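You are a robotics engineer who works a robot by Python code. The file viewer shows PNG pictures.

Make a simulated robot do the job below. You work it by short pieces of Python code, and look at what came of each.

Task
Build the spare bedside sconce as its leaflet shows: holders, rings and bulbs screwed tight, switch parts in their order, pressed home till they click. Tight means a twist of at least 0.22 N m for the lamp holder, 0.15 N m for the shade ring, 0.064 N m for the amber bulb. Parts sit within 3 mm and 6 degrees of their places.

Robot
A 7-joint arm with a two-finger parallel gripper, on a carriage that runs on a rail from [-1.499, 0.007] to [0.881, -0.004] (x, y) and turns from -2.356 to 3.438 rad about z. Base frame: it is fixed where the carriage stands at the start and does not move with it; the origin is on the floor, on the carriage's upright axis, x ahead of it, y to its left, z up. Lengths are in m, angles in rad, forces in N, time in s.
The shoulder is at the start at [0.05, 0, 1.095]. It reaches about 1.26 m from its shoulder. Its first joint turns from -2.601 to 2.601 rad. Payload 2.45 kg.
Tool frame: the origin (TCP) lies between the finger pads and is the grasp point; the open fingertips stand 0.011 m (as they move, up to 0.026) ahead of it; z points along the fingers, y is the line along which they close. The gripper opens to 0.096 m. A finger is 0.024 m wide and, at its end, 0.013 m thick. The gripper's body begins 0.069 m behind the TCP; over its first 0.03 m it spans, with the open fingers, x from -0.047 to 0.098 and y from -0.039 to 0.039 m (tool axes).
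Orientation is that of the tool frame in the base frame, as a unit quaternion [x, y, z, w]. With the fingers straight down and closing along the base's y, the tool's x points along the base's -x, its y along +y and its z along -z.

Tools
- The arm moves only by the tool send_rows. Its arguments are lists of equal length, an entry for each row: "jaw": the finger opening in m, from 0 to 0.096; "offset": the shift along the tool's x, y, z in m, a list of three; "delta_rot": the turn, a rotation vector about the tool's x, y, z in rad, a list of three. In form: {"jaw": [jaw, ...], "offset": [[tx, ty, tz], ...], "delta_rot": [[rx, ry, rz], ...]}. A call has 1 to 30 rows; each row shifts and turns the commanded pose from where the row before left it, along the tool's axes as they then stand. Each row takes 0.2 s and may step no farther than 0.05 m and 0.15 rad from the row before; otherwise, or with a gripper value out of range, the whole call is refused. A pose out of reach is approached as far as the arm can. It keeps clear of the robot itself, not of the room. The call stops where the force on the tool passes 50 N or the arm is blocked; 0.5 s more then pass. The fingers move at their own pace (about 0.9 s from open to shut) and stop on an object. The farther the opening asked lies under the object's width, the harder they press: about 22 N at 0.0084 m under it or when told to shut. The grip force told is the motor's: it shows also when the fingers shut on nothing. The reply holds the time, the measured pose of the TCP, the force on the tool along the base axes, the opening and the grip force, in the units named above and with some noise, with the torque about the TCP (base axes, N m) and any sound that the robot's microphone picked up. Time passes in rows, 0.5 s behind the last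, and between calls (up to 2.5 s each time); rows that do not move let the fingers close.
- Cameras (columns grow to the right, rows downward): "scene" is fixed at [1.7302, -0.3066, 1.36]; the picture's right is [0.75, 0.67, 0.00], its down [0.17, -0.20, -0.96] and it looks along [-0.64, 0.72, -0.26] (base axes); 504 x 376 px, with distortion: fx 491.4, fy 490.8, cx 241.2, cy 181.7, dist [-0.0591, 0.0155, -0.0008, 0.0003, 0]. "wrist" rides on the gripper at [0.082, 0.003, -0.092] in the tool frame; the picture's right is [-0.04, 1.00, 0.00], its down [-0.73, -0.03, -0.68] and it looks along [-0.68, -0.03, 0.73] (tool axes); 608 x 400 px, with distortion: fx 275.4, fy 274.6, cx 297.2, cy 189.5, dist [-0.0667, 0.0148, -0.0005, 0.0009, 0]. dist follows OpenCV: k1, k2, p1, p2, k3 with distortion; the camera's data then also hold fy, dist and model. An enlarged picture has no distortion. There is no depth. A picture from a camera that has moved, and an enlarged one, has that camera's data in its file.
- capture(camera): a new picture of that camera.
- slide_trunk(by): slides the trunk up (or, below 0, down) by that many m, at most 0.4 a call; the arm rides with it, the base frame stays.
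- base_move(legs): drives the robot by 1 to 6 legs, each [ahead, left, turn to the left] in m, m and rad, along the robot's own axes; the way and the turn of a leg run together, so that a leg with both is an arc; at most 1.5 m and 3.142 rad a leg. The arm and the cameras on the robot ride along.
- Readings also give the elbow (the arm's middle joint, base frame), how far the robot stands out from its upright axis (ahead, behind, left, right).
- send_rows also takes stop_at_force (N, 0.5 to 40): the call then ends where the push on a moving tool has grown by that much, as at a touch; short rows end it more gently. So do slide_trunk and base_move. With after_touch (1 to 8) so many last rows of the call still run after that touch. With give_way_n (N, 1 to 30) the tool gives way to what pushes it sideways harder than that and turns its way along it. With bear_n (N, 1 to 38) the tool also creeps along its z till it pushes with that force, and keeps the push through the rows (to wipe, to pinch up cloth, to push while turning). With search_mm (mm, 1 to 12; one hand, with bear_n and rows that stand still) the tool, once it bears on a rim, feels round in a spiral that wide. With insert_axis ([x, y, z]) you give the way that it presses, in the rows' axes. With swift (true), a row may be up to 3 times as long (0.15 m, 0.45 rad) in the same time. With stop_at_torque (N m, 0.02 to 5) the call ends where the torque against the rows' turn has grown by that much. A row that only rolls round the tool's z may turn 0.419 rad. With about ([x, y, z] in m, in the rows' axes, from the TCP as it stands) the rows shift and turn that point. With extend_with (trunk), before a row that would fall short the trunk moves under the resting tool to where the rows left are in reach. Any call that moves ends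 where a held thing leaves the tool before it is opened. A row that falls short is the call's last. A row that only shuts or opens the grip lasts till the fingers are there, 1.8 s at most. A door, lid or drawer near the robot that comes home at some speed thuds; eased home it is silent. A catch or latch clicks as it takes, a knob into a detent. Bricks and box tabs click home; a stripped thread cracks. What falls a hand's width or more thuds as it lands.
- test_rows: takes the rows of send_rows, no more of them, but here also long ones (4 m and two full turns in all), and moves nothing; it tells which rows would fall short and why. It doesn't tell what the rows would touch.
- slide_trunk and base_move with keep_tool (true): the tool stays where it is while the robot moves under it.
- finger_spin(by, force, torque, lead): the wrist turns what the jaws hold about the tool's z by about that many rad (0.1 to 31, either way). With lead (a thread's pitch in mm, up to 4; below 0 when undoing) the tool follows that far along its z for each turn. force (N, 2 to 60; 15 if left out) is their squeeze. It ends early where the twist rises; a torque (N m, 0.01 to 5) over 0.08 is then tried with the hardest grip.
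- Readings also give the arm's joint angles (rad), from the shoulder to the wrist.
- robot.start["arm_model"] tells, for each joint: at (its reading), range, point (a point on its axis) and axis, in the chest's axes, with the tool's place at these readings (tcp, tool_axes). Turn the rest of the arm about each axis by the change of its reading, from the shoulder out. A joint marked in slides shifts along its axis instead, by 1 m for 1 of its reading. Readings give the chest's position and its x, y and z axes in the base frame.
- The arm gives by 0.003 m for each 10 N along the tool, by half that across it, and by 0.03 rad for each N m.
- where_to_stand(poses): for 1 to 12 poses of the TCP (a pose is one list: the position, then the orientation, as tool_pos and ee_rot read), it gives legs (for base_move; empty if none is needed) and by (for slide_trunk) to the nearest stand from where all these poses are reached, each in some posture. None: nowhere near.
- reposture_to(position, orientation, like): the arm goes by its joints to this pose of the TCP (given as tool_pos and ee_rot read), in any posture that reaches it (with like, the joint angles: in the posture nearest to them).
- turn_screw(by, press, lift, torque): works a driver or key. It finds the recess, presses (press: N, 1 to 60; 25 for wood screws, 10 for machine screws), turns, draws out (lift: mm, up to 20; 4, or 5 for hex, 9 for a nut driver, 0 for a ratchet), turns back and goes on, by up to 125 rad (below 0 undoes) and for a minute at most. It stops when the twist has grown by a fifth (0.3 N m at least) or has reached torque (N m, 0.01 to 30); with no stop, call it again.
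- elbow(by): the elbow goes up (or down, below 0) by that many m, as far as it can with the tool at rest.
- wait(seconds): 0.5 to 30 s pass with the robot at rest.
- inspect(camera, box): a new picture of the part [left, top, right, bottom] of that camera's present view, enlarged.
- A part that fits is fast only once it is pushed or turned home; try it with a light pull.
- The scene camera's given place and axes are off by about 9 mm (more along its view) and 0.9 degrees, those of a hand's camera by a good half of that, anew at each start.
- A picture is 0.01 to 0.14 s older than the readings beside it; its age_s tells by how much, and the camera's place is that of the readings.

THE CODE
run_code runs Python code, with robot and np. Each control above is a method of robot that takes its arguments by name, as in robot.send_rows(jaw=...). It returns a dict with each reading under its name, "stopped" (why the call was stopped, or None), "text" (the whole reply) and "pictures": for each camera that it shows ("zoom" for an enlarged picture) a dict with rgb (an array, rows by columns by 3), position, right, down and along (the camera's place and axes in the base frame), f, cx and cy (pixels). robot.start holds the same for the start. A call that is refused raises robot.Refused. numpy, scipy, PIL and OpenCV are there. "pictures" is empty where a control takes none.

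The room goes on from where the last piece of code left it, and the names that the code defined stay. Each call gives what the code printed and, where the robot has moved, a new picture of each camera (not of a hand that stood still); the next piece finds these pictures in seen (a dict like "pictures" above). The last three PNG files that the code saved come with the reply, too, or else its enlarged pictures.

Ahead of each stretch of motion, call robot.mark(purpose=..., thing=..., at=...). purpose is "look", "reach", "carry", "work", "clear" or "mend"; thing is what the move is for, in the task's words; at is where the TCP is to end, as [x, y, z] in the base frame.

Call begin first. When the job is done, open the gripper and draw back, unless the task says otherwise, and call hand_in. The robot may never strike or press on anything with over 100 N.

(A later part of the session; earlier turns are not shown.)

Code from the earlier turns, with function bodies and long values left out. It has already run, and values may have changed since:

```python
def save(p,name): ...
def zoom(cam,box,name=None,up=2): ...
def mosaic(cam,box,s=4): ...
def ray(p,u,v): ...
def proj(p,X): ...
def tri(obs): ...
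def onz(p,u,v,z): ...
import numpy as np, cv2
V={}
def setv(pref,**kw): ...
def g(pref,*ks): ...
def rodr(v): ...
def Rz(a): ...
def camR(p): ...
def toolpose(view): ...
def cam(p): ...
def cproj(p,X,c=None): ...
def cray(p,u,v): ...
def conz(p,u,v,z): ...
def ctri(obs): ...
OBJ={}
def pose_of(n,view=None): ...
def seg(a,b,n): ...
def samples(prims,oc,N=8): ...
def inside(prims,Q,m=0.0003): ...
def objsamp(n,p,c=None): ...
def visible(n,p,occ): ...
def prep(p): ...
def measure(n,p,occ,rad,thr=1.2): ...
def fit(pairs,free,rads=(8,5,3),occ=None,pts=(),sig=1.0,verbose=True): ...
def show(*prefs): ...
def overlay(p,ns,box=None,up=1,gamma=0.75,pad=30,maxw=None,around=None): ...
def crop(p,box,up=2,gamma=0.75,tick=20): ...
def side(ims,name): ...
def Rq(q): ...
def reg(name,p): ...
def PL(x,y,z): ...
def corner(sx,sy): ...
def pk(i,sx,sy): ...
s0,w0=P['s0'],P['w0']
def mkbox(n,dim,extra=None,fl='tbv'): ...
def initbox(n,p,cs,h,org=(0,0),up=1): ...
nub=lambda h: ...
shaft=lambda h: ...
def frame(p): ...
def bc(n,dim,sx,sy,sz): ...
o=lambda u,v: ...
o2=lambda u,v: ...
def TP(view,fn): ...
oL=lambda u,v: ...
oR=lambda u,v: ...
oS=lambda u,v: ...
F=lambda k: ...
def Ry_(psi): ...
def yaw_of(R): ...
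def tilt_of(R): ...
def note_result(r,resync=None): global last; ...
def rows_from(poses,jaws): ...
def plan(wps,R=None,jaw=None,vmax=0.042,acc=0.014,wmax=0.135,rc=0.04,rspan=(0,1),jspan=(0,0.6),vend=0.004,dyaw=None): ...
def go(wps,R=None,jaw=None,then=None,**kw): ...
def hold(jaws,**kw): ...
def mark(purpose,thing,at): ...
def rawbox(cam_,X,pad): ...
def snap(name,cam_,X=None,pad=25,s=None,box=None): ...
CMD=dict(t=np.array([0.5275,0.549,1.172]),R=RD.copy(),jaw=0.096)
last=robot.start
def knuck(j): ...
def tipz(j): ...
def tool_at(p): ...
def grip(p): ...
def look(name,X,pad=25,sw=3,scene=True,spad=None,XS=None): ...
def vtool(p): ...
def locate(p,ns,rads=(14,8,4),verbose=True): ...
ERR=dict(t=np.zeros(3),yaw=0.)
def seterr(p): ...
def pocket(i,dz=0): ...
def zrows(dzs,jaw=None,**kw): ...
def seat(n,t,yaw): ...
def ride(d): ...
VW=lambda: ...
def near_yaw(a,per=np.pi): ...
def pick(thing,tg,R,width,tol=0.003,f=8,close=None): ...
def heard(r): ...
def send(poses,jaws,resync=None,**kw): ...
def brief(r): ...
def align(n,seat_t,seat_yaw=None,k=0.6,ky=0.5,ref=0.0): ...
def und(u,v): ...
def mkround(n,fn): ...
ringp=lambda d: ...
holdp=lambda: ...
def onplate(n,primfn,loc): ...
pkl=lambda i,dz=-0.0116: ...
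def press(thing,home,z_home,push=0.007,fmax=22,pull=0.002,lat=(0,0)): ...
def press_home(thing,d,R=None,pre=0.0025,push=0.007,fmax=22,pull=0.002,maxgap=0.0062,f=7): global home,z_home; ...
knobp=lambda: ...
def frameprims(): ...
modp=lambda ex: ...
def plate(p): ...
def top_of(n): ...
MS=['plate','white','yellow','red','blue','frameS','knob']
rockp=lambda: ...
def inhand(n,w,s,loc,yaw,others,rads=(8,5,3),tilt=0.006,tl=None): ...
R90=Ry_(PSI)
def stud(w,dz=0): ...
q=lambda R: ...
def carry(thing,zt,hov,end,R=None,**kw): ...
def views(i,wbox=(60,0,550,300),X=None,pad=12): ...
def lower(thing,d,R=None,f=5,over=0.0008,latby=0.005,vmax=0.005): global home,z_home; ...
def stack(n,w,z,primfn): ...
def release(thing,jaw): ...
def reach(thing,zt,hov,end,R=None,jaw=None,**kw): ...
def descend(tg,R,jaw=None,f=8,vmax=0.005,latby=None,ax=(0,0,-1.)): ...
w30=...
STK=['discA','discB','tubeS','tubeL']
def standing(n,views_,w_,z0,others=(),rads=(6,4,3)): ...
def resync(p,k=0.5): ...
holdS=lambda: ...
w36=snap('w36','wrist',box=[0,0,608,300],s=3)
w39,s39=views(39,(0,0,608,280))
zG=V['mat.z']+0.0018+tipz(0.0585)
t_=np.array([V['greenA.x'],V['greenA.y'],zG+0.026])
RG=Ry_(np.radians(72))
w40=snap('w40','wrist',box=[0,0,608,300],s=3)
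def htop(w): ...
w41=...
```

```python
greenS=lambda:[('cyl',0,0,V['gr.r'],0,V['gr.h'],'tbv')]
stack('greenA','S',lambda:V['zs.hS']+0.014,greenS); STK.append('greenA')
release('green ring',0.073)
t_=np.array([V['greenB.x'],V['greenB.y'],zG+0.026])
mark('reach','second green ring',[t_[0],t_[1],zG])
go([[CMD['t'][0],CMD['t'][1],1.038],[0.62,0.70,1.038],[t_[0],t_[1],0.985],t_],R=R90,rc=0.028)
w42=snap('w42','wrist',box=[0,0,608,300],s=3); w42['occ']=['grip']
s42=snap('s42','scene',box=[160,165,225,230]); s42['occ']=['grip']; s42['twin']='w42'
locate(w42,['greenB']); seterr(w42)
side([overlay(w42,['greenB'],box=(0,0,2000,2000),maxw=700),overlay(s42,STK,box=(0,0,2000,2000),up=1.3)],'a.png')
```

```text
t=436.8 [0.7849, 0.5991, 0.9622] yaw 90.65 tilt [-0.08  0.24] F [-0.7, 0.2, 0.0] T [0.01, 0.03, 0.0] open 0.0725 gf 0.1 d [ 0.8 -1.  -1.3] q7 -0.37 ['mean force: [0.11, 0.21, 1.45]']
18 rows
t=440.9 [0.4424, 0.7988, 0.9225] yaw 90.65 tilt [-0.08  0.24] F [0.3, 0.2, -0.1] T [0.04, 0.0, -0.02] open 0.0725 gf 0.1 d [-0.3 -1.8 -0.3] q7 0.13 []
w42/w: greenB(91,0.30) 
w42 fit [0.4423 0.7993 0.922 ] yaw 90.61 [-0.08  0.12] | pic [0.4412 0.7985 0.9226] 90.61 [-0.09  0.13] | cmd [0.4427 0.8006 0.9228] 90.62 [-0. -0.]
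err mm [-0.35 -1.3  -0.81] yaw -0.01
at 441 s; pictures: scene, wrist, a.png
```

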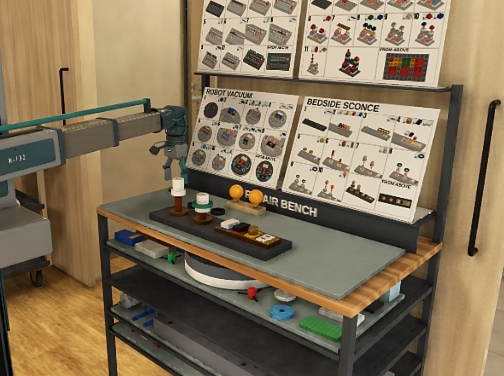

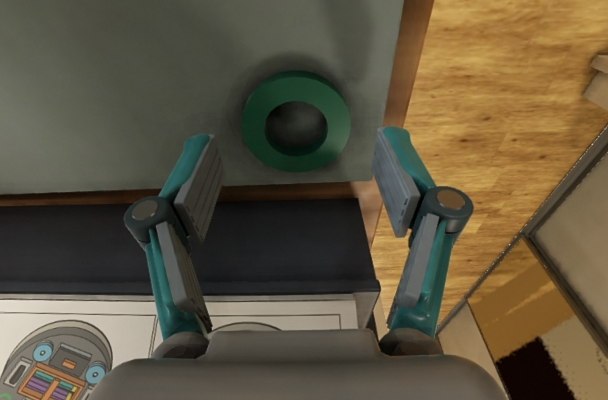

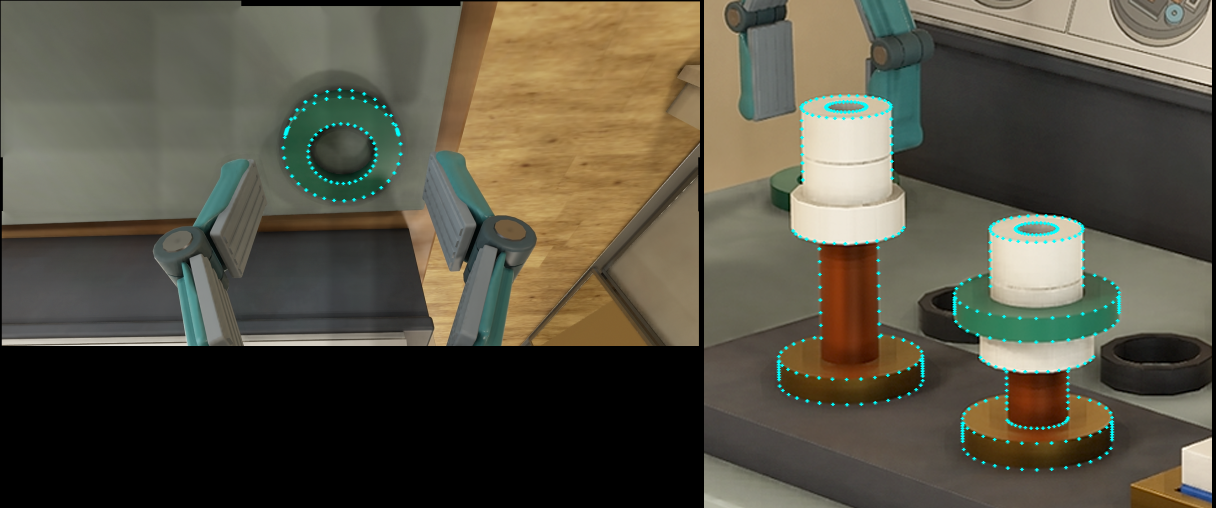

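```python
if pick('second green ring',np.array([V['greenB.x'],V['greenB.y'],zG]),R90,0.058):
    off=zG-V['mat.z']
    hov=stud('T',htop('T')+0.004+off)+[0.0003,0.0005,0]
    mark('carry','second green ring',stud('T',V['zs.hT']+0.014+off))
    go([CMD['t']+[0,-0.006,0.12],[hov[0]-0.05,hov[1]+0.04,1.052],[hov[0],hov[1],1.052],hov],rc=0.033)
    w43,s43=views(43,(0,0,608,300))
    ST=MS+STK+['ringA','ringB']
    inhand('greenB',w43,s43,(0,0,off),0,ST,tilt=0.01)
    print('part - axis',(pose_of('greenB')[0]-stud('T',htop('T')))*1000)
    side([overlay(w43,ST+['greenB'],box=(0,0,2000,2000),maxw=900),overlay(s43,['plate','holdA','holdB','greenB'],around=['holdB','greenB'],maxw=450)],'a.png')
```

```text
t=442.6 [0.4413, 0.7998, 0.8982] yaw 90.65 tilt [-0.08  0.24] F [-0.1, 0.4, 0.0] T [0.01, 0.03, 0.03] open 0.0725 gf 0.2 d [-1.7 -2.1  0.6] q7 0.13 []
t=443.4 [0.4414, 0.7997, 0.8983] yaw 90.65 tilt [-0.08  0.24] F [0.0, -0.3, 1.0] T [0.0, 0.0, -0.01] open 0.0591 gf 21.8 d [-1.6 -2.2  0.7] q7 0.13 ['mean force: [0.22, 0.02, 0.15]']
16 rows
t=447.1 [0.6854, 0.598, 1.0271] yaw 90.65 tilt [0.16 0.  ] F [0.2, -0.5, -1.1] T [0.01, 0.01, 0.0] open 0.0591 gf 21.5 d [ 0.6 -1.4 -0. ] q7 -0.22 []
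w43/w: plate(45,0.39) frameS(65,1.16) rockB(18,1.06) rockW(63,0.49) discA(47,2.80) discB(48,0.44) tubeS(9,1.45) tubeL(14,1.10) holdA(77,0.36) holdB(13,0.78) greenA(54,0.73) ringA(7,0.40) ringB(9,0.69) 
w43 fit [0.685  0.5991 1.0273] yaw 90.68 [ 0.03 -0.11] | pic [0.6836 0.5987 1.0279] 90.68 [ 0.08 -0.13] | cmd [0.6848 0.5994 1.0271] 90.62 [-0. -0.]
w43/w: greenB(90,0.61) 
s43/s: greenB(59,0.41) 
greenB: x=684.94(0.04) y=599.22(0.06) z=1001.16(0.07) yaw=0.00(0.86) rx=0.22(0.13) ry=-0.30(0.18)
in tool frame [-0.19  0.04 26.13]
part - axis [0.405  0.3288 3.0646]
at 447 s; pictures: scene, wrist, a.png
```

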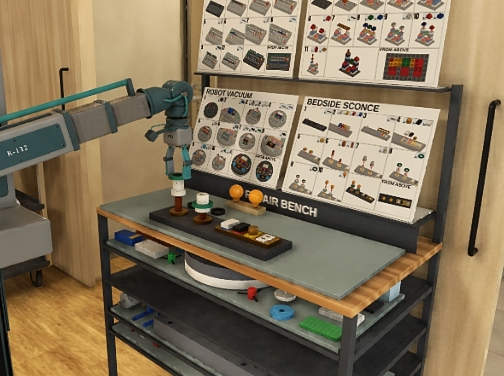

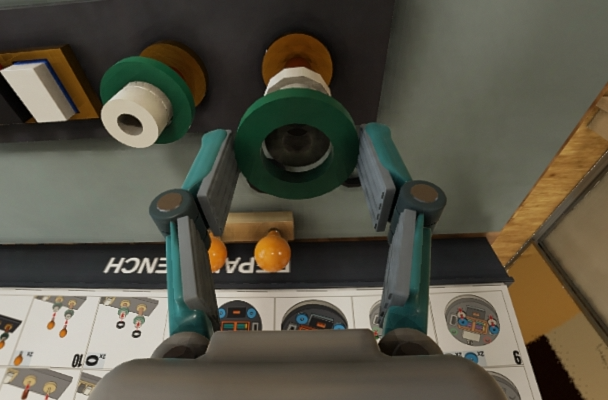

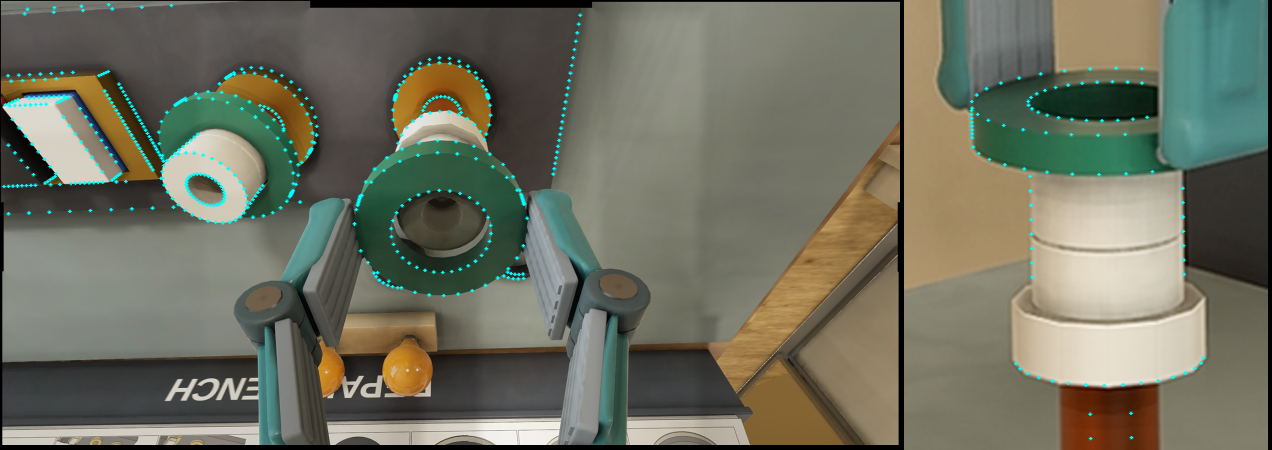

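```python
seterr(w43)
gap=lower('second green ring',stud('T',V['zs.hT']+0.014)-pose_of('greenB')[0]+[0,0.0002,0],f=4,latby=0.003,vmax=0.004)
setv('bp',R=0.0228,h=0.0109,ri=0.0172)
def polyring():
    R_,h,ri=g('bp','R','h','ri'); pr=[('cyl',0,0,R_*0.962,0,h,''),('circ',0,0,ri,h)]
    for i in range(12):
        a,b=(i-.5)*np.pi/6,(i+.5)*np.pi/6
        for z in (0,h): pr.append(('seg',(R_*np.cos(a),R_*np.sin(a),z),(R_*np.cos(b),R_*np.sin(b),z)))
    return pr
for n,vs in (('ringA',[w0,w30,w36,s0]),('ringB',[w30,s0,w0])):
    mkround(n,polyring); best=[]
    x,y=g(n,'x','y')
    for a in (0,10,20):
        setv(n,x=x,y=y,yaw=np.radians(a)); fit([(p,[n]) for p in vs],[n+'.'],rads=(3,2),verbose=False); best.append(np.degrees(V[n+'.yaw'])%30)
    print(n,best); 
fit([(w0,['ringA','ringB']),(w30,['ringA','ringB']),(w36,['ringA']),(s0,['ringA','ringB'])],['ringA.','ringB.','bp.'],rads=(3,2,2)); show('ringA','ringB','bp')
side([overlay(w30,['ringA','ringB'],maxw=900,gamma=0.5),overlay(w0,['ringA'],maxw=400,gamma=0.5)],'a.png')
```

```text
err mm [ 0.13 -0.31  0.15] yaw 0.06
t=449.5 [0.6853, 0.5981, 0.9925] yaw 90.65 tilt [0.08 0.08] F [-0.8, 0.8, 1.5] T [-0.01, 0.05, 0.04] open 0.0591 gf 22.3 d [ 0.9 -1.2  1.8] q7 -0.22 []
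gap to seat mm 0.8
ringA [np.float64(2.173357110672243), np.float64(4.599482808443242), np.float64(22.734736042974532)]
ringB [np.float64(0.7157802575332423), np.float64(14.418842905060995), np.float64(15.469182540851454)]
w0/w: ringA(177,0.35) ringB(86,0.19) 
w30/w: ringA(177,0.31) ringB(177,0.49) 
w36/w: ringA(178,0.29) 
s0/s: ringA(177,0.37) ringB(181,0.46) 
ringA: x=625.28(0.02) y=716.97(0.02) yaw=31.78(0.29)
ringB: x=722.98(0.04) y=724.01(0.03) yaw=14.72(0.46)
bp: R=22.92(0.02) h=10.71(0.03) ri=17.30(0.03)
at 450 s; pictures: scene, wrist, a.png
```

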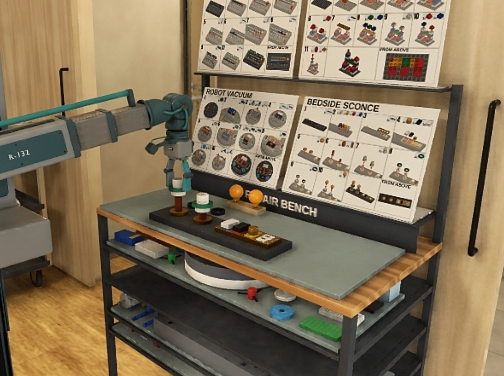

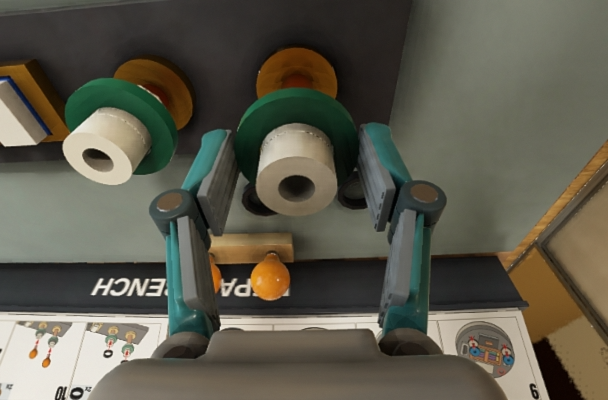

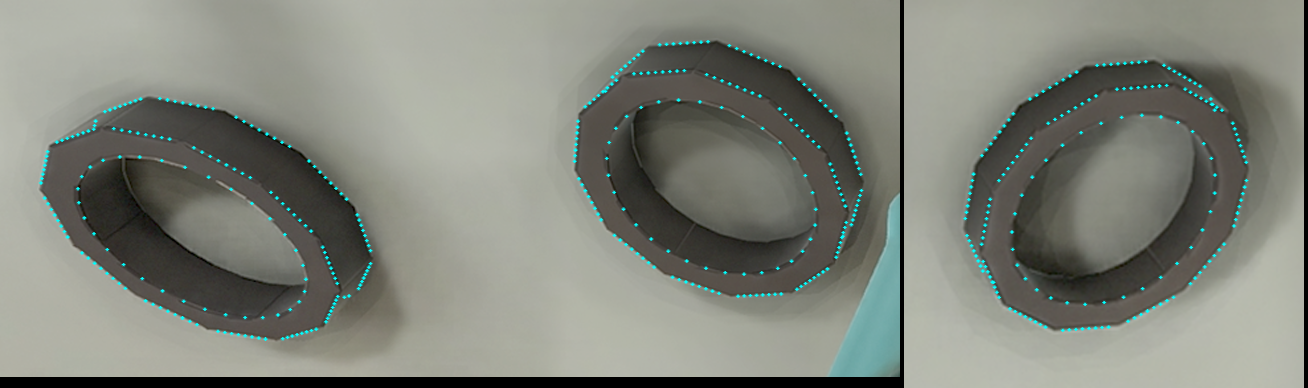

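```python
stack('greenB','T',lambda:V['zs.hT']+0.014,greenS); STK.append('greenB')
release('second green ring',0.073)
zB=V['mat.z']+0.0028+tipz(0.0443); t_=np.array([V['ringB.x'],V['ringB.y'],zB+0.028]); RB=Ry_(np.radians(104.7))
reach('shade ring',1.046,t_,[t_[0],t_[1],zB],R=RB,jaw=0.060,rc=0.02,rspan=(0.15,0.6),jspan=(0.35,1))
w44=snap('w44','wrist',box=[0,0,608,300],s=3); w44['occ']=['grip']
s44=snap('s44','scene',box=[165,140,265,230]); s44['occ']=['grip']; s44['twin']='w44'
locate(w44,['ringB','ringA','plate']); seterr(w44)
side([overlay(w44,['ringB','ringA','plate'],box=(0,0,2000,2000),maxw=800),overlay(s44,STK,box=(0,0,2000,2000),up=1.1)],'a.png')
```

```text
t=450.3 [0.6847, 0.5989, 0.9896] yaw 90.65 tilt [0.08 0.08] F [0.3, -0.6, -1.3] T [0.03, -0.05, -0.02] open 0.0731 gf 0.1 d [ 0.3 -0.4 -1.1] q7 -0.22 ['mean force: [-0.26, 0.03, 1.27]']
14 rows
t=453.6 [0.7247, 0.7232, 0.9289] yaw 104.70 tilt [0.23 0.11] F [0.2, -0.5, -0.6] T [0.0, -0.01, 0.0] open 0.0599 gf 0.2 d [ 1.7 -0.8  1.1] q7 -0.48 []
w44/w: ringB(174,0.36) ringA(169,0.46) plate(3,0.48) 
w44 fit [0.7226 0.7234 0.9283] yaw 104.93 [0.22 0.02] | pic [0.7212 0.7237 0.9277] 104.85 [ 0.31 -0.04] | cmd [0.723  0.724  0.9278] 104.70 [ 0. -0.]
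err mm [-0.42 -0.62  0.51] yaw 0.23
at 454 s; pictures: scene, wrist, a.png
```

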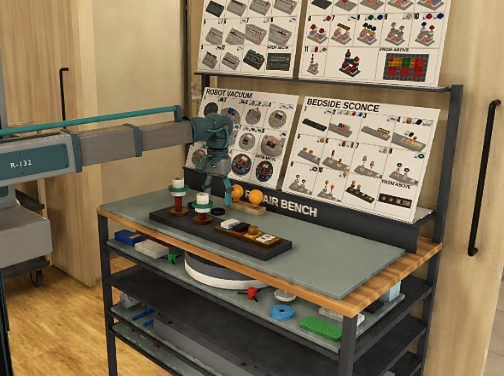

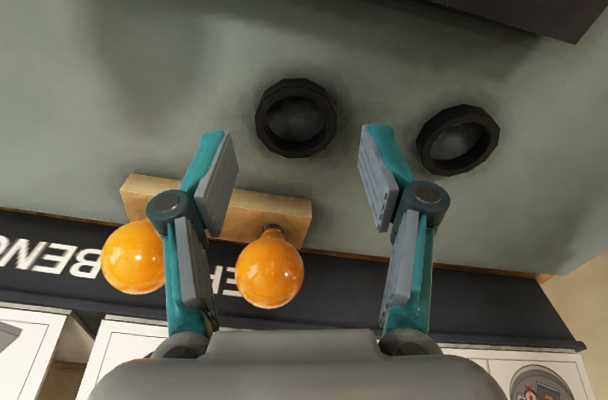

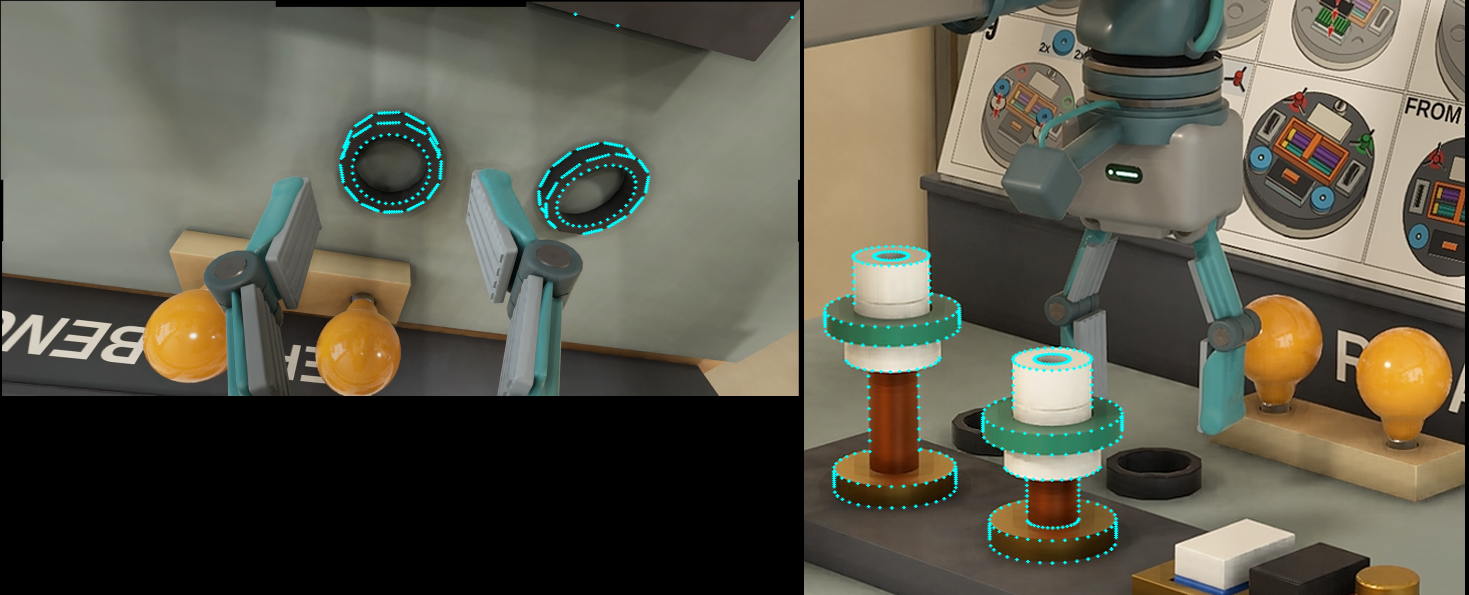

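```python
if pick('shade ring',np.array([V['ringB.x'],V['ringB.y'],zB]),RB,0.0443):
    off=zB-V['mat.z']
    hov=stud('S',htop('S')+0.004+off)
    carry('shade ring',1.03,hov,stud('S',V['zs.hS']+0.028+off),R=RB,rc=0.028)
    w45,s45=views(45,(0,0,608,300))
    ST=MS+STK+['ringA']
    inhand('ringB',w45,s45,(0,0,off),V['ringB.yaw'],ST,tilt=0.01,rads=(6,4,3))
    print('part - axis',(pose_of('ringB')[0]-stud('S',htop('S')))*1000)
    side([overlay(w45,ST+['ringB'],box=(0,0,2000,2000),maxw=1000),overlay(s45,['plate','holdA','greenA','ringB'],around=['holdA','ringB'],maxw=500)],'a.png')
```

```text
t=455.4 [0.7226, 0.7236, 0.8978] yaw 104.70 tilt [0.23 0.11] F [-0.5, 0.7, -0.8] T [-0.01, 0.0, 0.0] open 0.0599 gf 0.0 d [-0.8 -1.  -1.5] q7 -0.48 []
t=456.1 [0.7226, 0.7237, 0.8977] yaw 104.22 tilt [0.23 0.11] F [0.6, 0.2, -0.3] T [-0.03, -0.01, -0.01] open 0.0442 gf 22.4 d [-0.8 -0.9 -1.6] q7 -0.47 ['mean force: [-0.1, 0.02, -0.16]']
14 rows
t=459.4 [0.784, 0.5986, 1.0041] yaw 104.79 tilt [ 0.25 -0.05] F [0.0, -0.5, 0.1] T [0.01, -0.03, 0.03] open 0.0442 gf 21.8 d [-0.4 -1.4 -0.1] q7 -0.62 []
w45/w: plate(42,0.86) yellow(8,0.43) frameS(76,0.61) knob(25,1.47) rockB(63,0.66) rockW(63,0.43) discA(42,2.24) discB(57,0.56) tubeL(25,0.65) holdA(1,0.87) holdB(84,0.22) greenA(47,0.56) greenB(27,2.19) 
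w45 fit [0.7844 0.5997 1.004 ] yaw 104.92 [0.17 0.01] | pic [0.7835 0.5996 1.0046] 104.95 [ 0.17 -0.02] | cmd [0.7844 0.6    1.0042] 104.70 [-0. -0.]
w45/w: ringB(148,0.36) 
s45/s: ringB(119,0.54) 
ringB: x=784.63(0.03) y=598.84(0.05) yaw=14.98(0.35) z=977.42(0.06) rx=-0.01(0.12) ry=-0.06(0.14)
in tool frame [ 0.87  0.11 26.54]
part - axis [ 0.2167 -1.1171  5.3242]
at 459 s; pictures: scene, wrist, a.png
```

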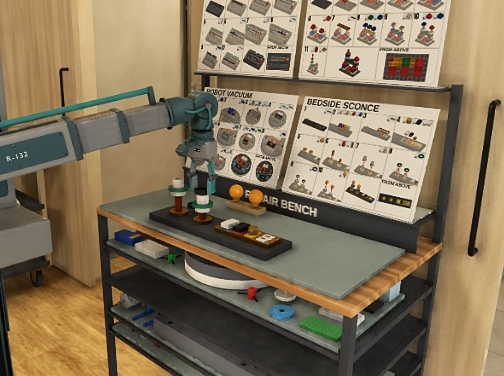

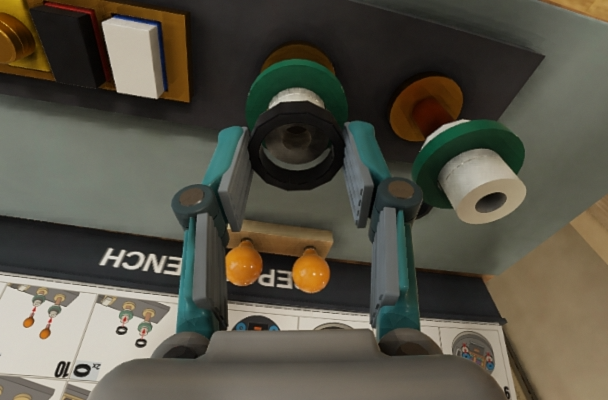

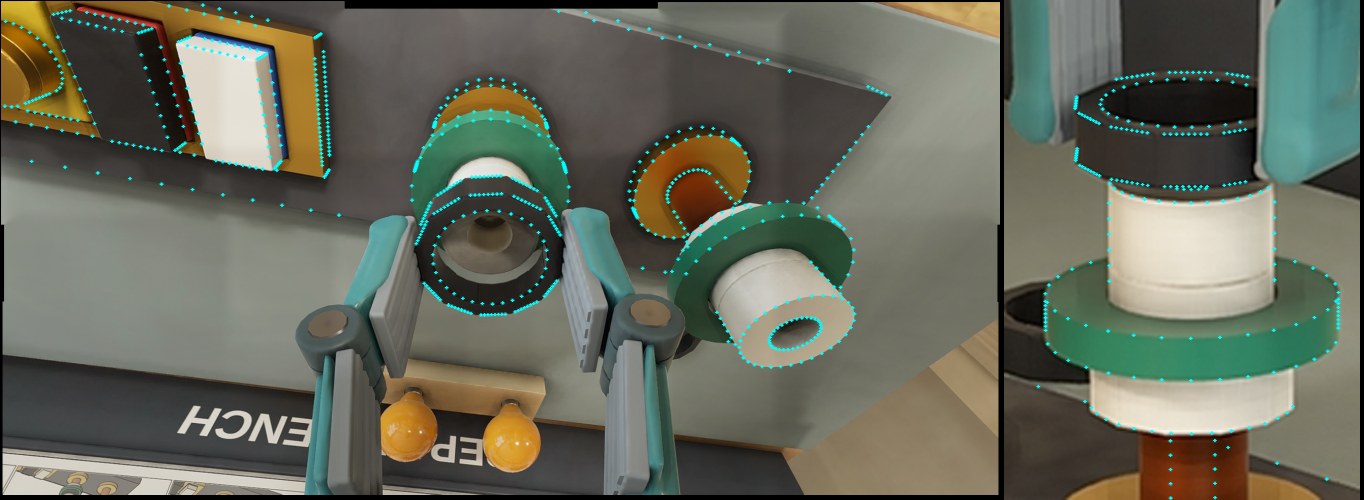

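```python
seterr(w45)
gtop=V['zs.hS']+0.014+V['gr.h']
gap=lower('shade ring',stud('S',gtop+0.001)-pose_of('ringB')[0],f=4,over=0,latby=0.004,vmax=0.003)
w46,s46=views(46,(60,0,560,250))
w46['occ']+=['ringB']; locate(w46,MS+STK)
def standing(n,views_,w_,z0,others=(),rads=(6,4,3),yaw=None):
    X=stud(w_,z0); setv(n,x=(X[0],0.001),y=(X[1],0.001),z=(X[2],0.003),yaw=0 if yaw is None else yaw,rx=(0,0.03),ry=(0,0.03))
    fit([(p,[n]) for p in views_],[n+'.x',n+'.y',n+'.z',n+'.rx',n+'.ry']+([] if yaw is None else [n+'.yaw']),rads=rads,occ=list(others))
    print(n,'off axis',((pose_of(n)[0]-stud(w_,0))*1000).round(2),'tilt',np.degrees(g(n,'rx','ry')).round(2),'yaw %.1f'%np.degrees(V[n+'.yaw']))
standing('ringB',[w46,s46],'S',gtop+0.001+gap,['holdA','greenA'],yaw=np.radians(15)); print('green top',gtop)
side([overlay(w46,['ringB','holdA','greenA'],maxw=500),overlay(s46,['holdA','greenA','ringB'],maxw=500)],'a.png')
```

```text
err mm [ 0.02 -0.25 -0.21] yaw 0.22
t=461.9 [0.7846, 0.5996, 0.9809] yaw 104.95 tilt [0.16 0.02] F [1.2, 0.4, 0.6] T [-0.01, 0.02, 0.01] open 0.0442 gf 22.1 d [ 0.4 -1.5 -0.2] q7 -0.62 ["stopped in row 10: the force on the tool changed by as much as was asked; the commanded pose now lies on the row's line, as far along as the tool got"]
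gap to seat mm 5.1
w46/w: plate(38,0.46) frameS(72,0.69) rockB(23,0.61) rockW(63,0.36) discA(43,2.45) discB(57,0.61) tubeL(27,0.48) holdA(2,3.39) holdB(76,0.44) greenA(41,0.59) greenB(28,2.17) 
w46 fit [0.7845 0.6005 0.9811] yaw 104.99 [0.13 0.04] | pic [0.7824 0.5996 0.9805] 104.87 [ 0.12 -0.03] | cmd [0.7842 0.6011 0.9811] 104.70 [-0. -0.]
w46/w: ringB(111,0.24) 
s46/s: ringB(87,0.60) 
ringB off axis [ 0.23 -0.42 63.41] tilt [-0.41  0.12] yaw 15.2
green top 0.05704215285453403
at 462 s; pictures: scene, wrist, a.png
```

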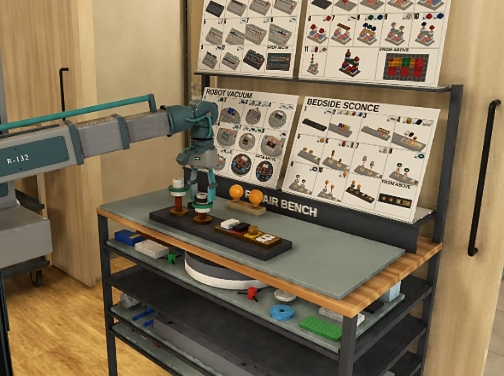

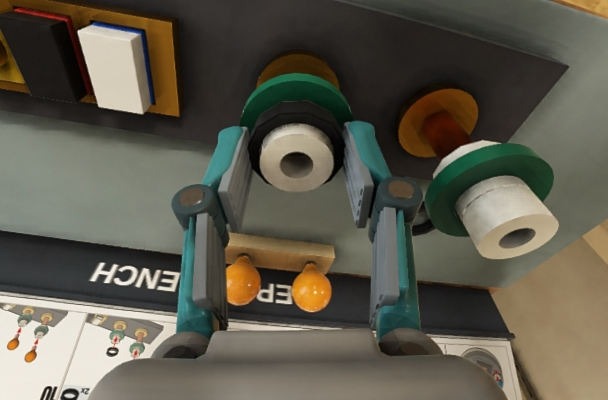

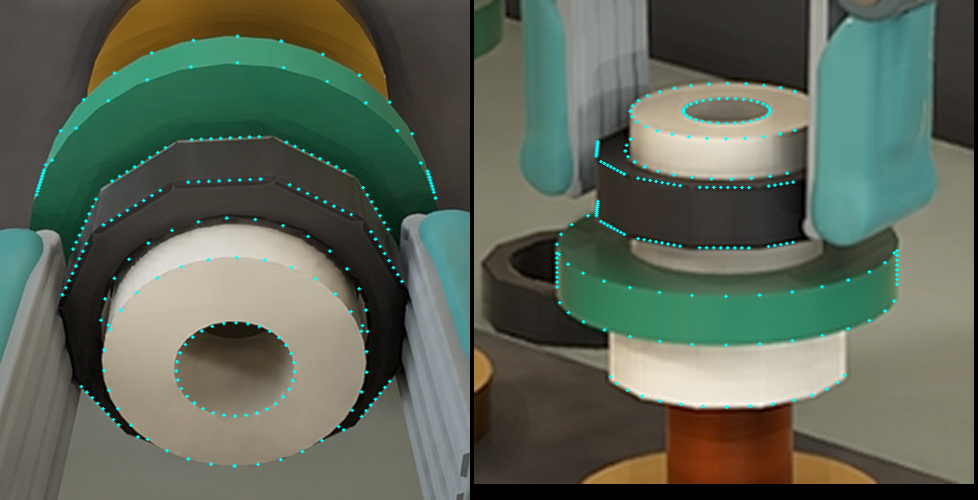

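```python
mark('work','shade ring',CMD['t']-[0,0,0.006])
zrows([-0.001])
r=robot.finger_spin(by=31,force=15,torque=0.21,lead=1.3); note_result(r,True)
def ringcheck(i,n,w_,zguess):
    w,s=views(i,(60,0,560,250)); w['occ']+=[n]; locate(w,MS+[k for k in STK if k not in('discA','greenB')])
    best=None
    for z0 in zguess:
      for a in (0,10,20):
        X=stud(w_,z0); setv(n,x=(X[0],0.0005),y=(X[1],0.0005),z=(X[2],0.003),yaw=np.radians(a),rx=0,ry=0)
        fit([(w,[n]),(s,[n])],[n+'.z',n+'.yaw'],rads=(5,3),occ=STK,verbose=False)
        sc=0
        for p in (w,s):
            idx,m,nr=measure(n,p,STK+['grip'],2); sc+=(abs(((cproj(p,objsamp(n,p)[0][idx])-m)*nr).sum(1))<0.7).sum()
        if best is None or sc>best[0]: best=(sc,V[n+'.z']-stud(w_)[2],V[n+'.yaw'])
    standing(n,[w,s],w_,best[1],STK,rads=(4,3),yaw=best[2])
    side([overlay(w,[n]+STK,around=[n],maxw=450,pad=50),overlay(s,[n]+STK,around=[n],maxw=450,pad=50)],'a.png'); return w,s
w47,s47=ringcheck(47,'ringB','S',[gtop+0.0003,gtop+0.002,gtop+0.004])
```

```text
t=462.3 [0.7846, 0.5996, 0.9809] yaw 104.95 tilt [0.16 0.02] F [0.9, -0.9, 2.2] T [-0.01, -0.02, 0.03] open 0.0442 gf 21.8 d [ 0.4 -1.5  0.8] q7 -0.62 []
t=521.7 [0.7842, 0.5996, 0.9759] yaw -74.31 tilt [ 0.41 -0.6 ] F [0.1, 0.7, 0.7] T [0.0, -0.01, -0.01] open 0.0666 gf 0.1 d [0. 0. 0.] q7 2.51 ['mean force: [0.14, -0.01, 0.04]', 'fingers rolled: 18.85', 'strokes: 7']
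w47/w: plate(30,0.47) white(5,0.05) yellow(8,0.54) frameS(74,1.03) knob(30,0.57) rockB(63,1.08) rockW(57,0.53) discB(56,0.83) tubeL(24,0.50) holdA(66,0.33) holdB(16,0.90) greenA(48,1.50) 
w47 fit [0.7842 0.5998 0.9762] yaw -74.24 [ 0.51 -0.54] | pic [0.7844 0.6002 0.9759] -74.32 [ 0.38 -0.56] | cmd [0.7842 0.5996 0.9759] -74.31 [ 0.41 -0.6 ]
w47/w: ringB(123,0.13) 
s47/s: ringB(129,0.54) 
ringB off axis [-0.04  0.07 57.19] tilt [-0.4  -0.19] yaw 16.2
at 522 s; pictures: scene, wrist, a.png
```

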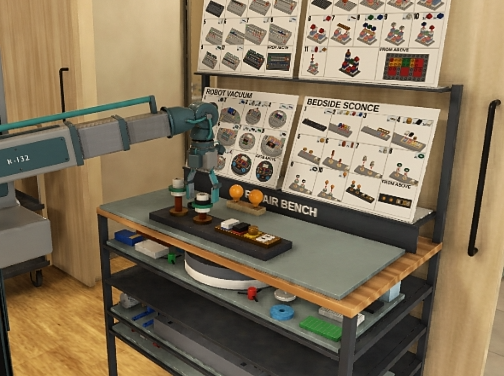

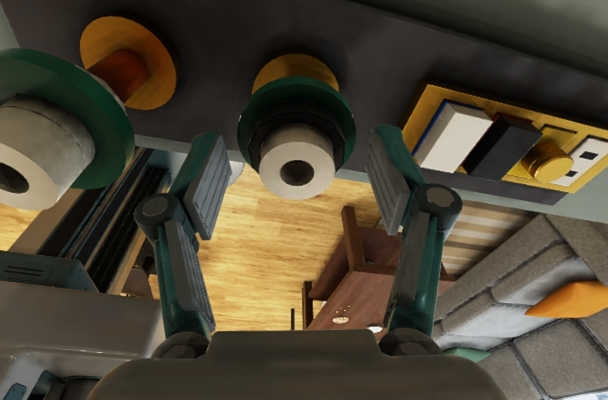

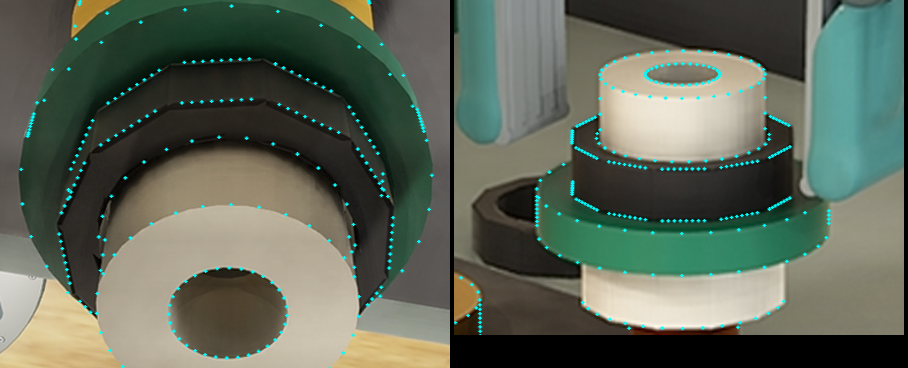

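```python
mark('work','shade ring',CMD['t'])
r=robot.finger_spin(by=6,force=15,torque=0.21,lead=1.3); note_result(r,True)
w48,s48=ringcheck(48,'ringB','S',[gtop])
```

```text
t=540.2 [0.7844, 0.5995, 0.9761] yaw 99.41 tilt [ 0.11 -0.4 ] F [0.2, -0.3, -0.3] T [-0.01, 0.0, -0.01] open 0.0666 gf 0.0 d [0. 0. 0.] q7 -0.52 ['mean force: [0.05, -0.18, -0.1]', 'fingers rolled: 0.0', 'strokes: 2', 'stopped: the twist at the wrist rose to the torque asked for']
w48/w: plate(34,0.55) frameS(75,0.69) rockB(27,0.44) rockW(63,0.51) discB(45,0.33) tubeL(27,0.38) holdA(70,0.39) holdB(63,0.43) greenA(51,0.95) 
w48 fit [0.7844 0.6006 0.9764] yaw 99.48 [ 0.17 -0.44] | pic [0.7838 0.6008 0.9762] 99.41 [ 0.16 -0.49] | cmd [0.7844 0.5995 0.9761] 99.41 [ 0.11 -0.4 ]
w48/w: ringB(122,0.72) 
s48/s: ringB(114,0.50) 
ringB off axis [ 0.05 -0.05 57.3 ] tilt [0.09 0.15] yaw 8.8
at 540 s; pictures: scene, wrist, a.png
```

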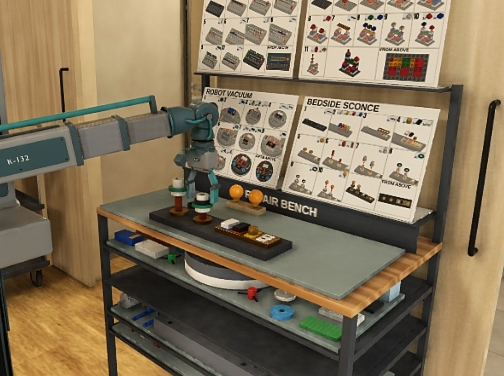

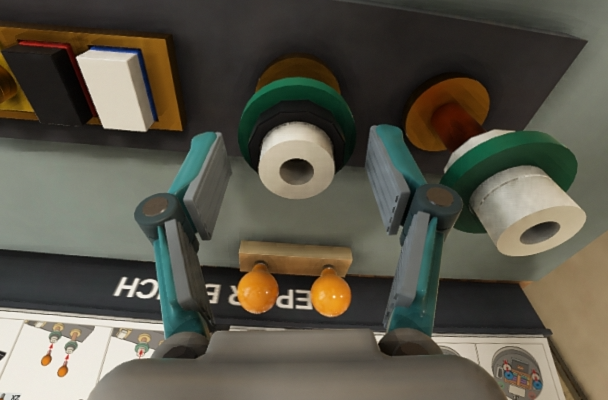

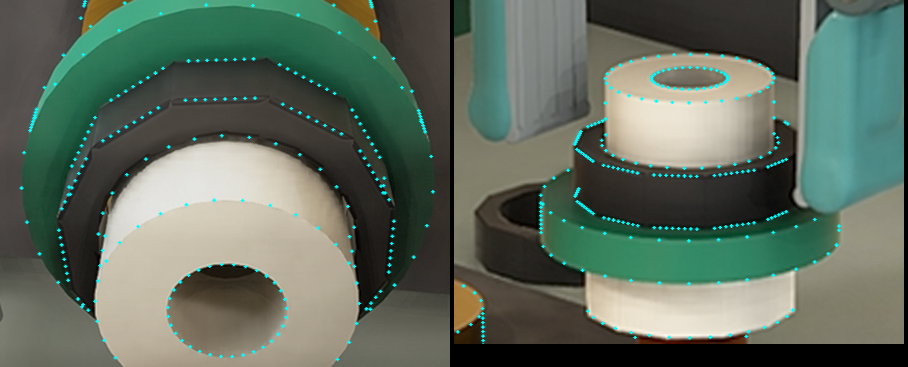

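```python
resync(w48,0.8)
setv('rs',yS=V['ringB.yaw'],yT=0)
def stackring(n,w):
    def f(p):
        t,R=pose_of('plate'); return stud(w,V['zs.h'+w]+0.0229),Rz(V['rs.y'+w]),polyring()
    OBJ[n]=f
stackring('ringB','S'); STK.append('ringB')
t_=np.array([V['ringA.x'],V['ringA.y'],zB+0.028]); RA=Ry_(np.radians(61.8))
reach('second shade ring',1.038,t_,[t_[0],t_[1],zB],R=RA,jaw=0.060,rc=0.025,rspan=(0.15,0.65),jspan=(0.3,1))
w49=snap('w49','wrist',box=[0,0,608,300],s=3); w49['occ']=['grip']
locate(w49,['ringA','plate']); seterr(w49)
side([overlay(w49,['ringA','plate'],box=(0,0,2000,2000),maxw=700)],'a.png')
```

```text
16 rows
t=543.9 [0.6262, 0.7165, 0.9277] yaw 61.85 tilt [ 0.12 -0.2 ] F [-0.3, 0.3, 0.0] T [-0.04, 0.01, -0.01] open 0.06 gf 0.0 d [ 0.9 -0.5 -0.1] q7 0.40 []
w49/w: ringA(173,0.53) plate(12,0.25) 
w49 fit [0.6256 0.7166 0.9285] yaw 61.89 [-0.17 -0.58] | pic [0.6256 0.7173 0.9279] 61.94 [ 0.16 -0.28] | cmd [0.6253 0.717  0.9278] 61.80 [ 0. -0.]
err mm [ 0.31 -0.42  0.7 ] yaw 0.09
at 544 s; pictures: scene, wrist, a.png
```

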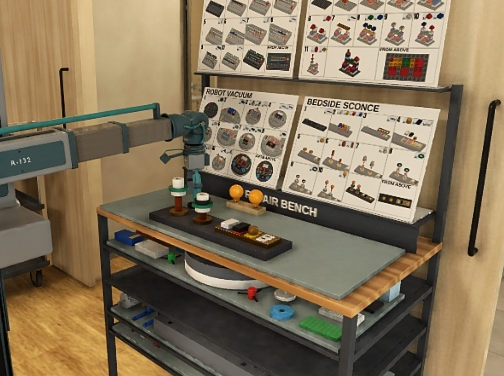

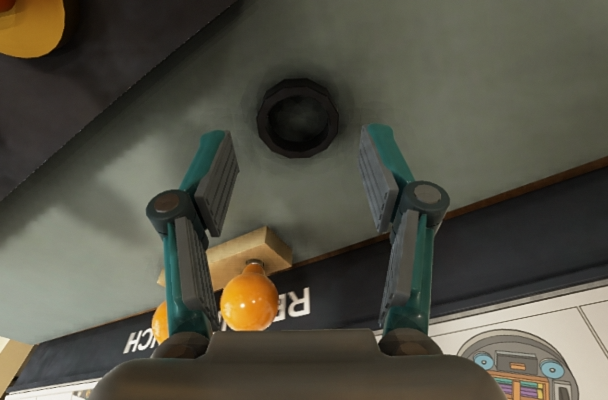

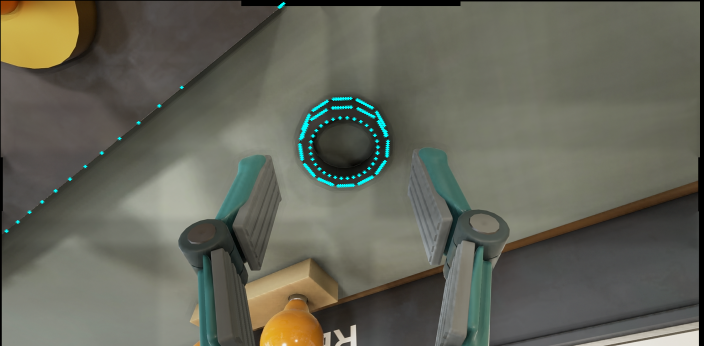

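```python
ERR['t'][2]=0.0
if pick('second shade ring',np.array([V['ringA.x'],V['ringA.y'],zB]),RA,0.0443):
    off=zB-V['mat.z']
    hov=stud('T',htop('T')+0.004+off)+[0,0.0005,0]
    carry('second shade ring',1.056,hov,stud('T',V['zs.hT']+0.028+off),R=RB,rc=0.028,rspan=(0.28,0.85))
    w50,s50=views(50,(0,0,608,300))
    ST=MS+[k for k in STK if k not in('discA',)]
    inhand('ringA',w50,s50,(0,0,off),np.radians(14.7),ST,tilt=0.01,rads=(7,4,3))
    print('part - axis',(pose_of('ringA')[0]-stud('T',htop('T')))*1000)
    side([overlay(w50,ST+['ringA'],box=(0,0,2000,2000),maxw=900),overlay(s50,['plate','holdB','greenB','ringA'],around=['holdB','ringA'],maxw=450)],'a.png')
```

```text
t=545.6 [0.626, 0.7167, 0.8999] yaw 61.85 tilt [ 0.12 -0.2 ] F [1.0, -0.3, -0.9] T [0.01, 0.02, 0.03] open 0.06 gf 0.1 d [ 1.  -0.7  0.1] q7 0.40 []
t=546.4 [0.626, 0.7165, 0.8998] yaw 61.85 tilt [ 0.12 -0.2 ] F [-0.1, -0.2, 0.2] T [-0.01, 0.02, -0.01] open 0.0444 gf 21.7 d [ 1.  -0.9 -0. ] q7 0.40 ['mean force: [-0.07, -0.28, 0.12]']
14 rows
t=549.9 [0.6847, 0.5981, 1.0291] yaw 104.70 tilt [0.14 0.18] F [-0.6, 0.8, -1.2] T [0.0, 0.01, 0.01] open 0.0444 gf 22.0 d [ 0.2 -1.3 -1.1] q7 -0.47 []
w50/w: plate(37,0.21) frameS(46,1.13) rockW(26,0.67) discB(45,0.67) tubeL(5,0.33) holdA(70,0.24) holdB(1,0.32) greenA(51,1.25) greenB(47,1.16) ringB(132,0.76) 
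w50 fit [0.6847 0.5997 1.0295] yaw 104.81 [0.21 0.17] | pic [0.6837 0.5997 1.0291] 104.79 [0.19 0.09] | cmd [0.6845 0.5994 1.0302] 104.70 [ 0. -0.]
w50/w: ringA(152,0.42) 
s50/s: ringA(119,0.83) 
ringA: x=684.73(0.03) y=599.41(0.05) yaw=15.12(0.33) z=1001.66(0.06) rx=0.42(0.11) ry=-0.07(0.14)
in tool frame [ 0.32  0.1  27.87]
part - axis [0.1955 0.5238 3.5595]
at 550 s; pictures: scene, wrist, a.png
```

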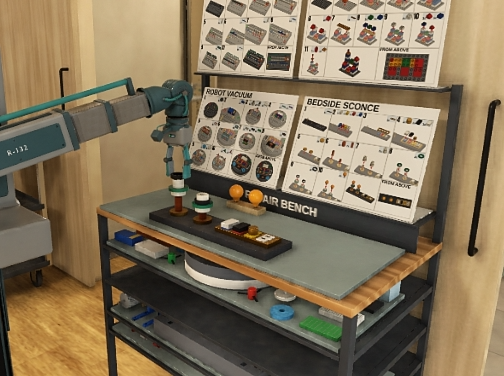

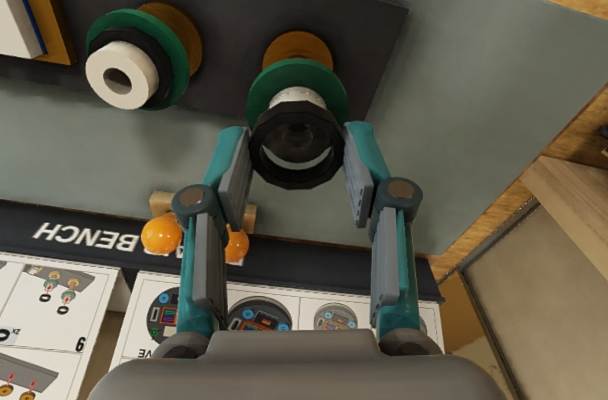

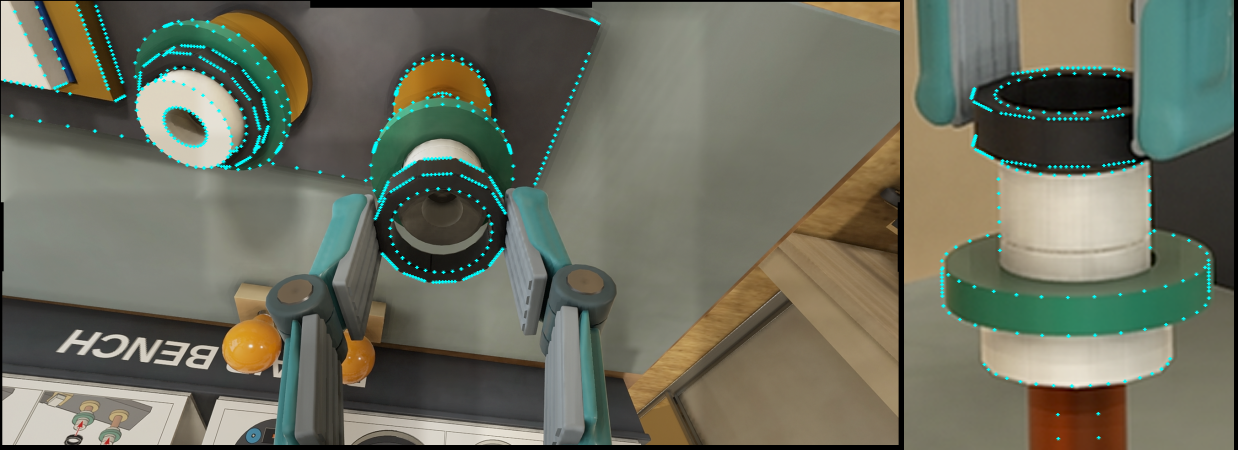

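```python
seterr(w50)
gtopT=V['zs.hT']+0.014+V['gr.h']
gap=lower('second shade ring',stud('T',gtopT+0.0063)-pose_of('ringA')[0]+[0,0.0001,0],f=4,over=0.0012,latby=0.003,vmax=0.003)
if abs(gap)<0.0018:
    mark('work','second shade ring',CMD['t']-[0,0,0.006])
    if last['force'][2]<1.2: zrows([-0.001])
    r=robot.finger_spin(by=25,force=15,torque=0.21,lead=1.7); note_result(r,True)
    w51,s51=ringcheck(51,'ringA','T',[gtopT+0.0003,gtopT+0.003]); print(gtopT)
```

```text
err mm [ 0.11  0.27 -0.65] yaw 0.11
t=552.4 [0.6851, 0.5981, 1.0088] yaw 104.95 tilt [0.14 0.18] F [0.2, -0.7, 0.1] T [0.02, -0.05, -0.02] open 0.0444 gf 22.2 d [ 0.8 -0.9 -0.6] q7 -0.47 ["stopped in row 8: the force on the tool changed by as much as was asked; the commanded pose now lies on the row's line, as far along as the tool got"]
gap to seat mm 0.4
t=552.7 [0.6851, 0.5981, 1.0088] yaw 104.95 tilt [0.14 0.18] F [-0.3, -1.0, 2.5] T [-0.01, -0.03, 0.01] open 0.0444 gf 22.2 d [ 0.8 -0.9  0.4] q7 -0.47 []
t=612.4 [0.6854, 0.5977, 1.0024] yaw -64.68 tilt [ 0.23 -0.28] F [0.2, 0.2, -0.4] T [0.01, 0.0, -0.01] open 0.0669 gf 0.1 d [0. 0. 0.] q7 2.49 ['mean force: [-0.36, -0.06, 0.04]', 'fingers rolled: 18.675', 'strokes: 7']
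w51/w: plate(61,0.40) white(1,0.14) yellow(5,0.52) frameS(57,1.17) knob(11,0.45) rockB(40,0.96) rockW(63,0.47) discB(46,0.49) tubeS(10,1.94) tubeL(13,0.85) holdA(17,0.70) holdB(11,2.25) greenA(24,1.79) ringB(75,1.01) 
w51 fit [0.6847 0.5983 1.0022] yaw -64.66 [ 0.17 -0.11] | pic [0.6838 0.5999 1.0019] -64.73 [ 0.09 -0.14] | cmd [0.6854 0.5977 1.0024] -64.68 [ 0.23 -0.28]
w51/w: ringA(124,0.14) 
s51/s: ringA(141,0.68) 
ringA off axis [ 0.09 -0.06 83.22] tilt [-0.3 -0.3] yaw -4.2
0.08304215285453403
at 612 s; pictures: scene, wrist, a.png
```

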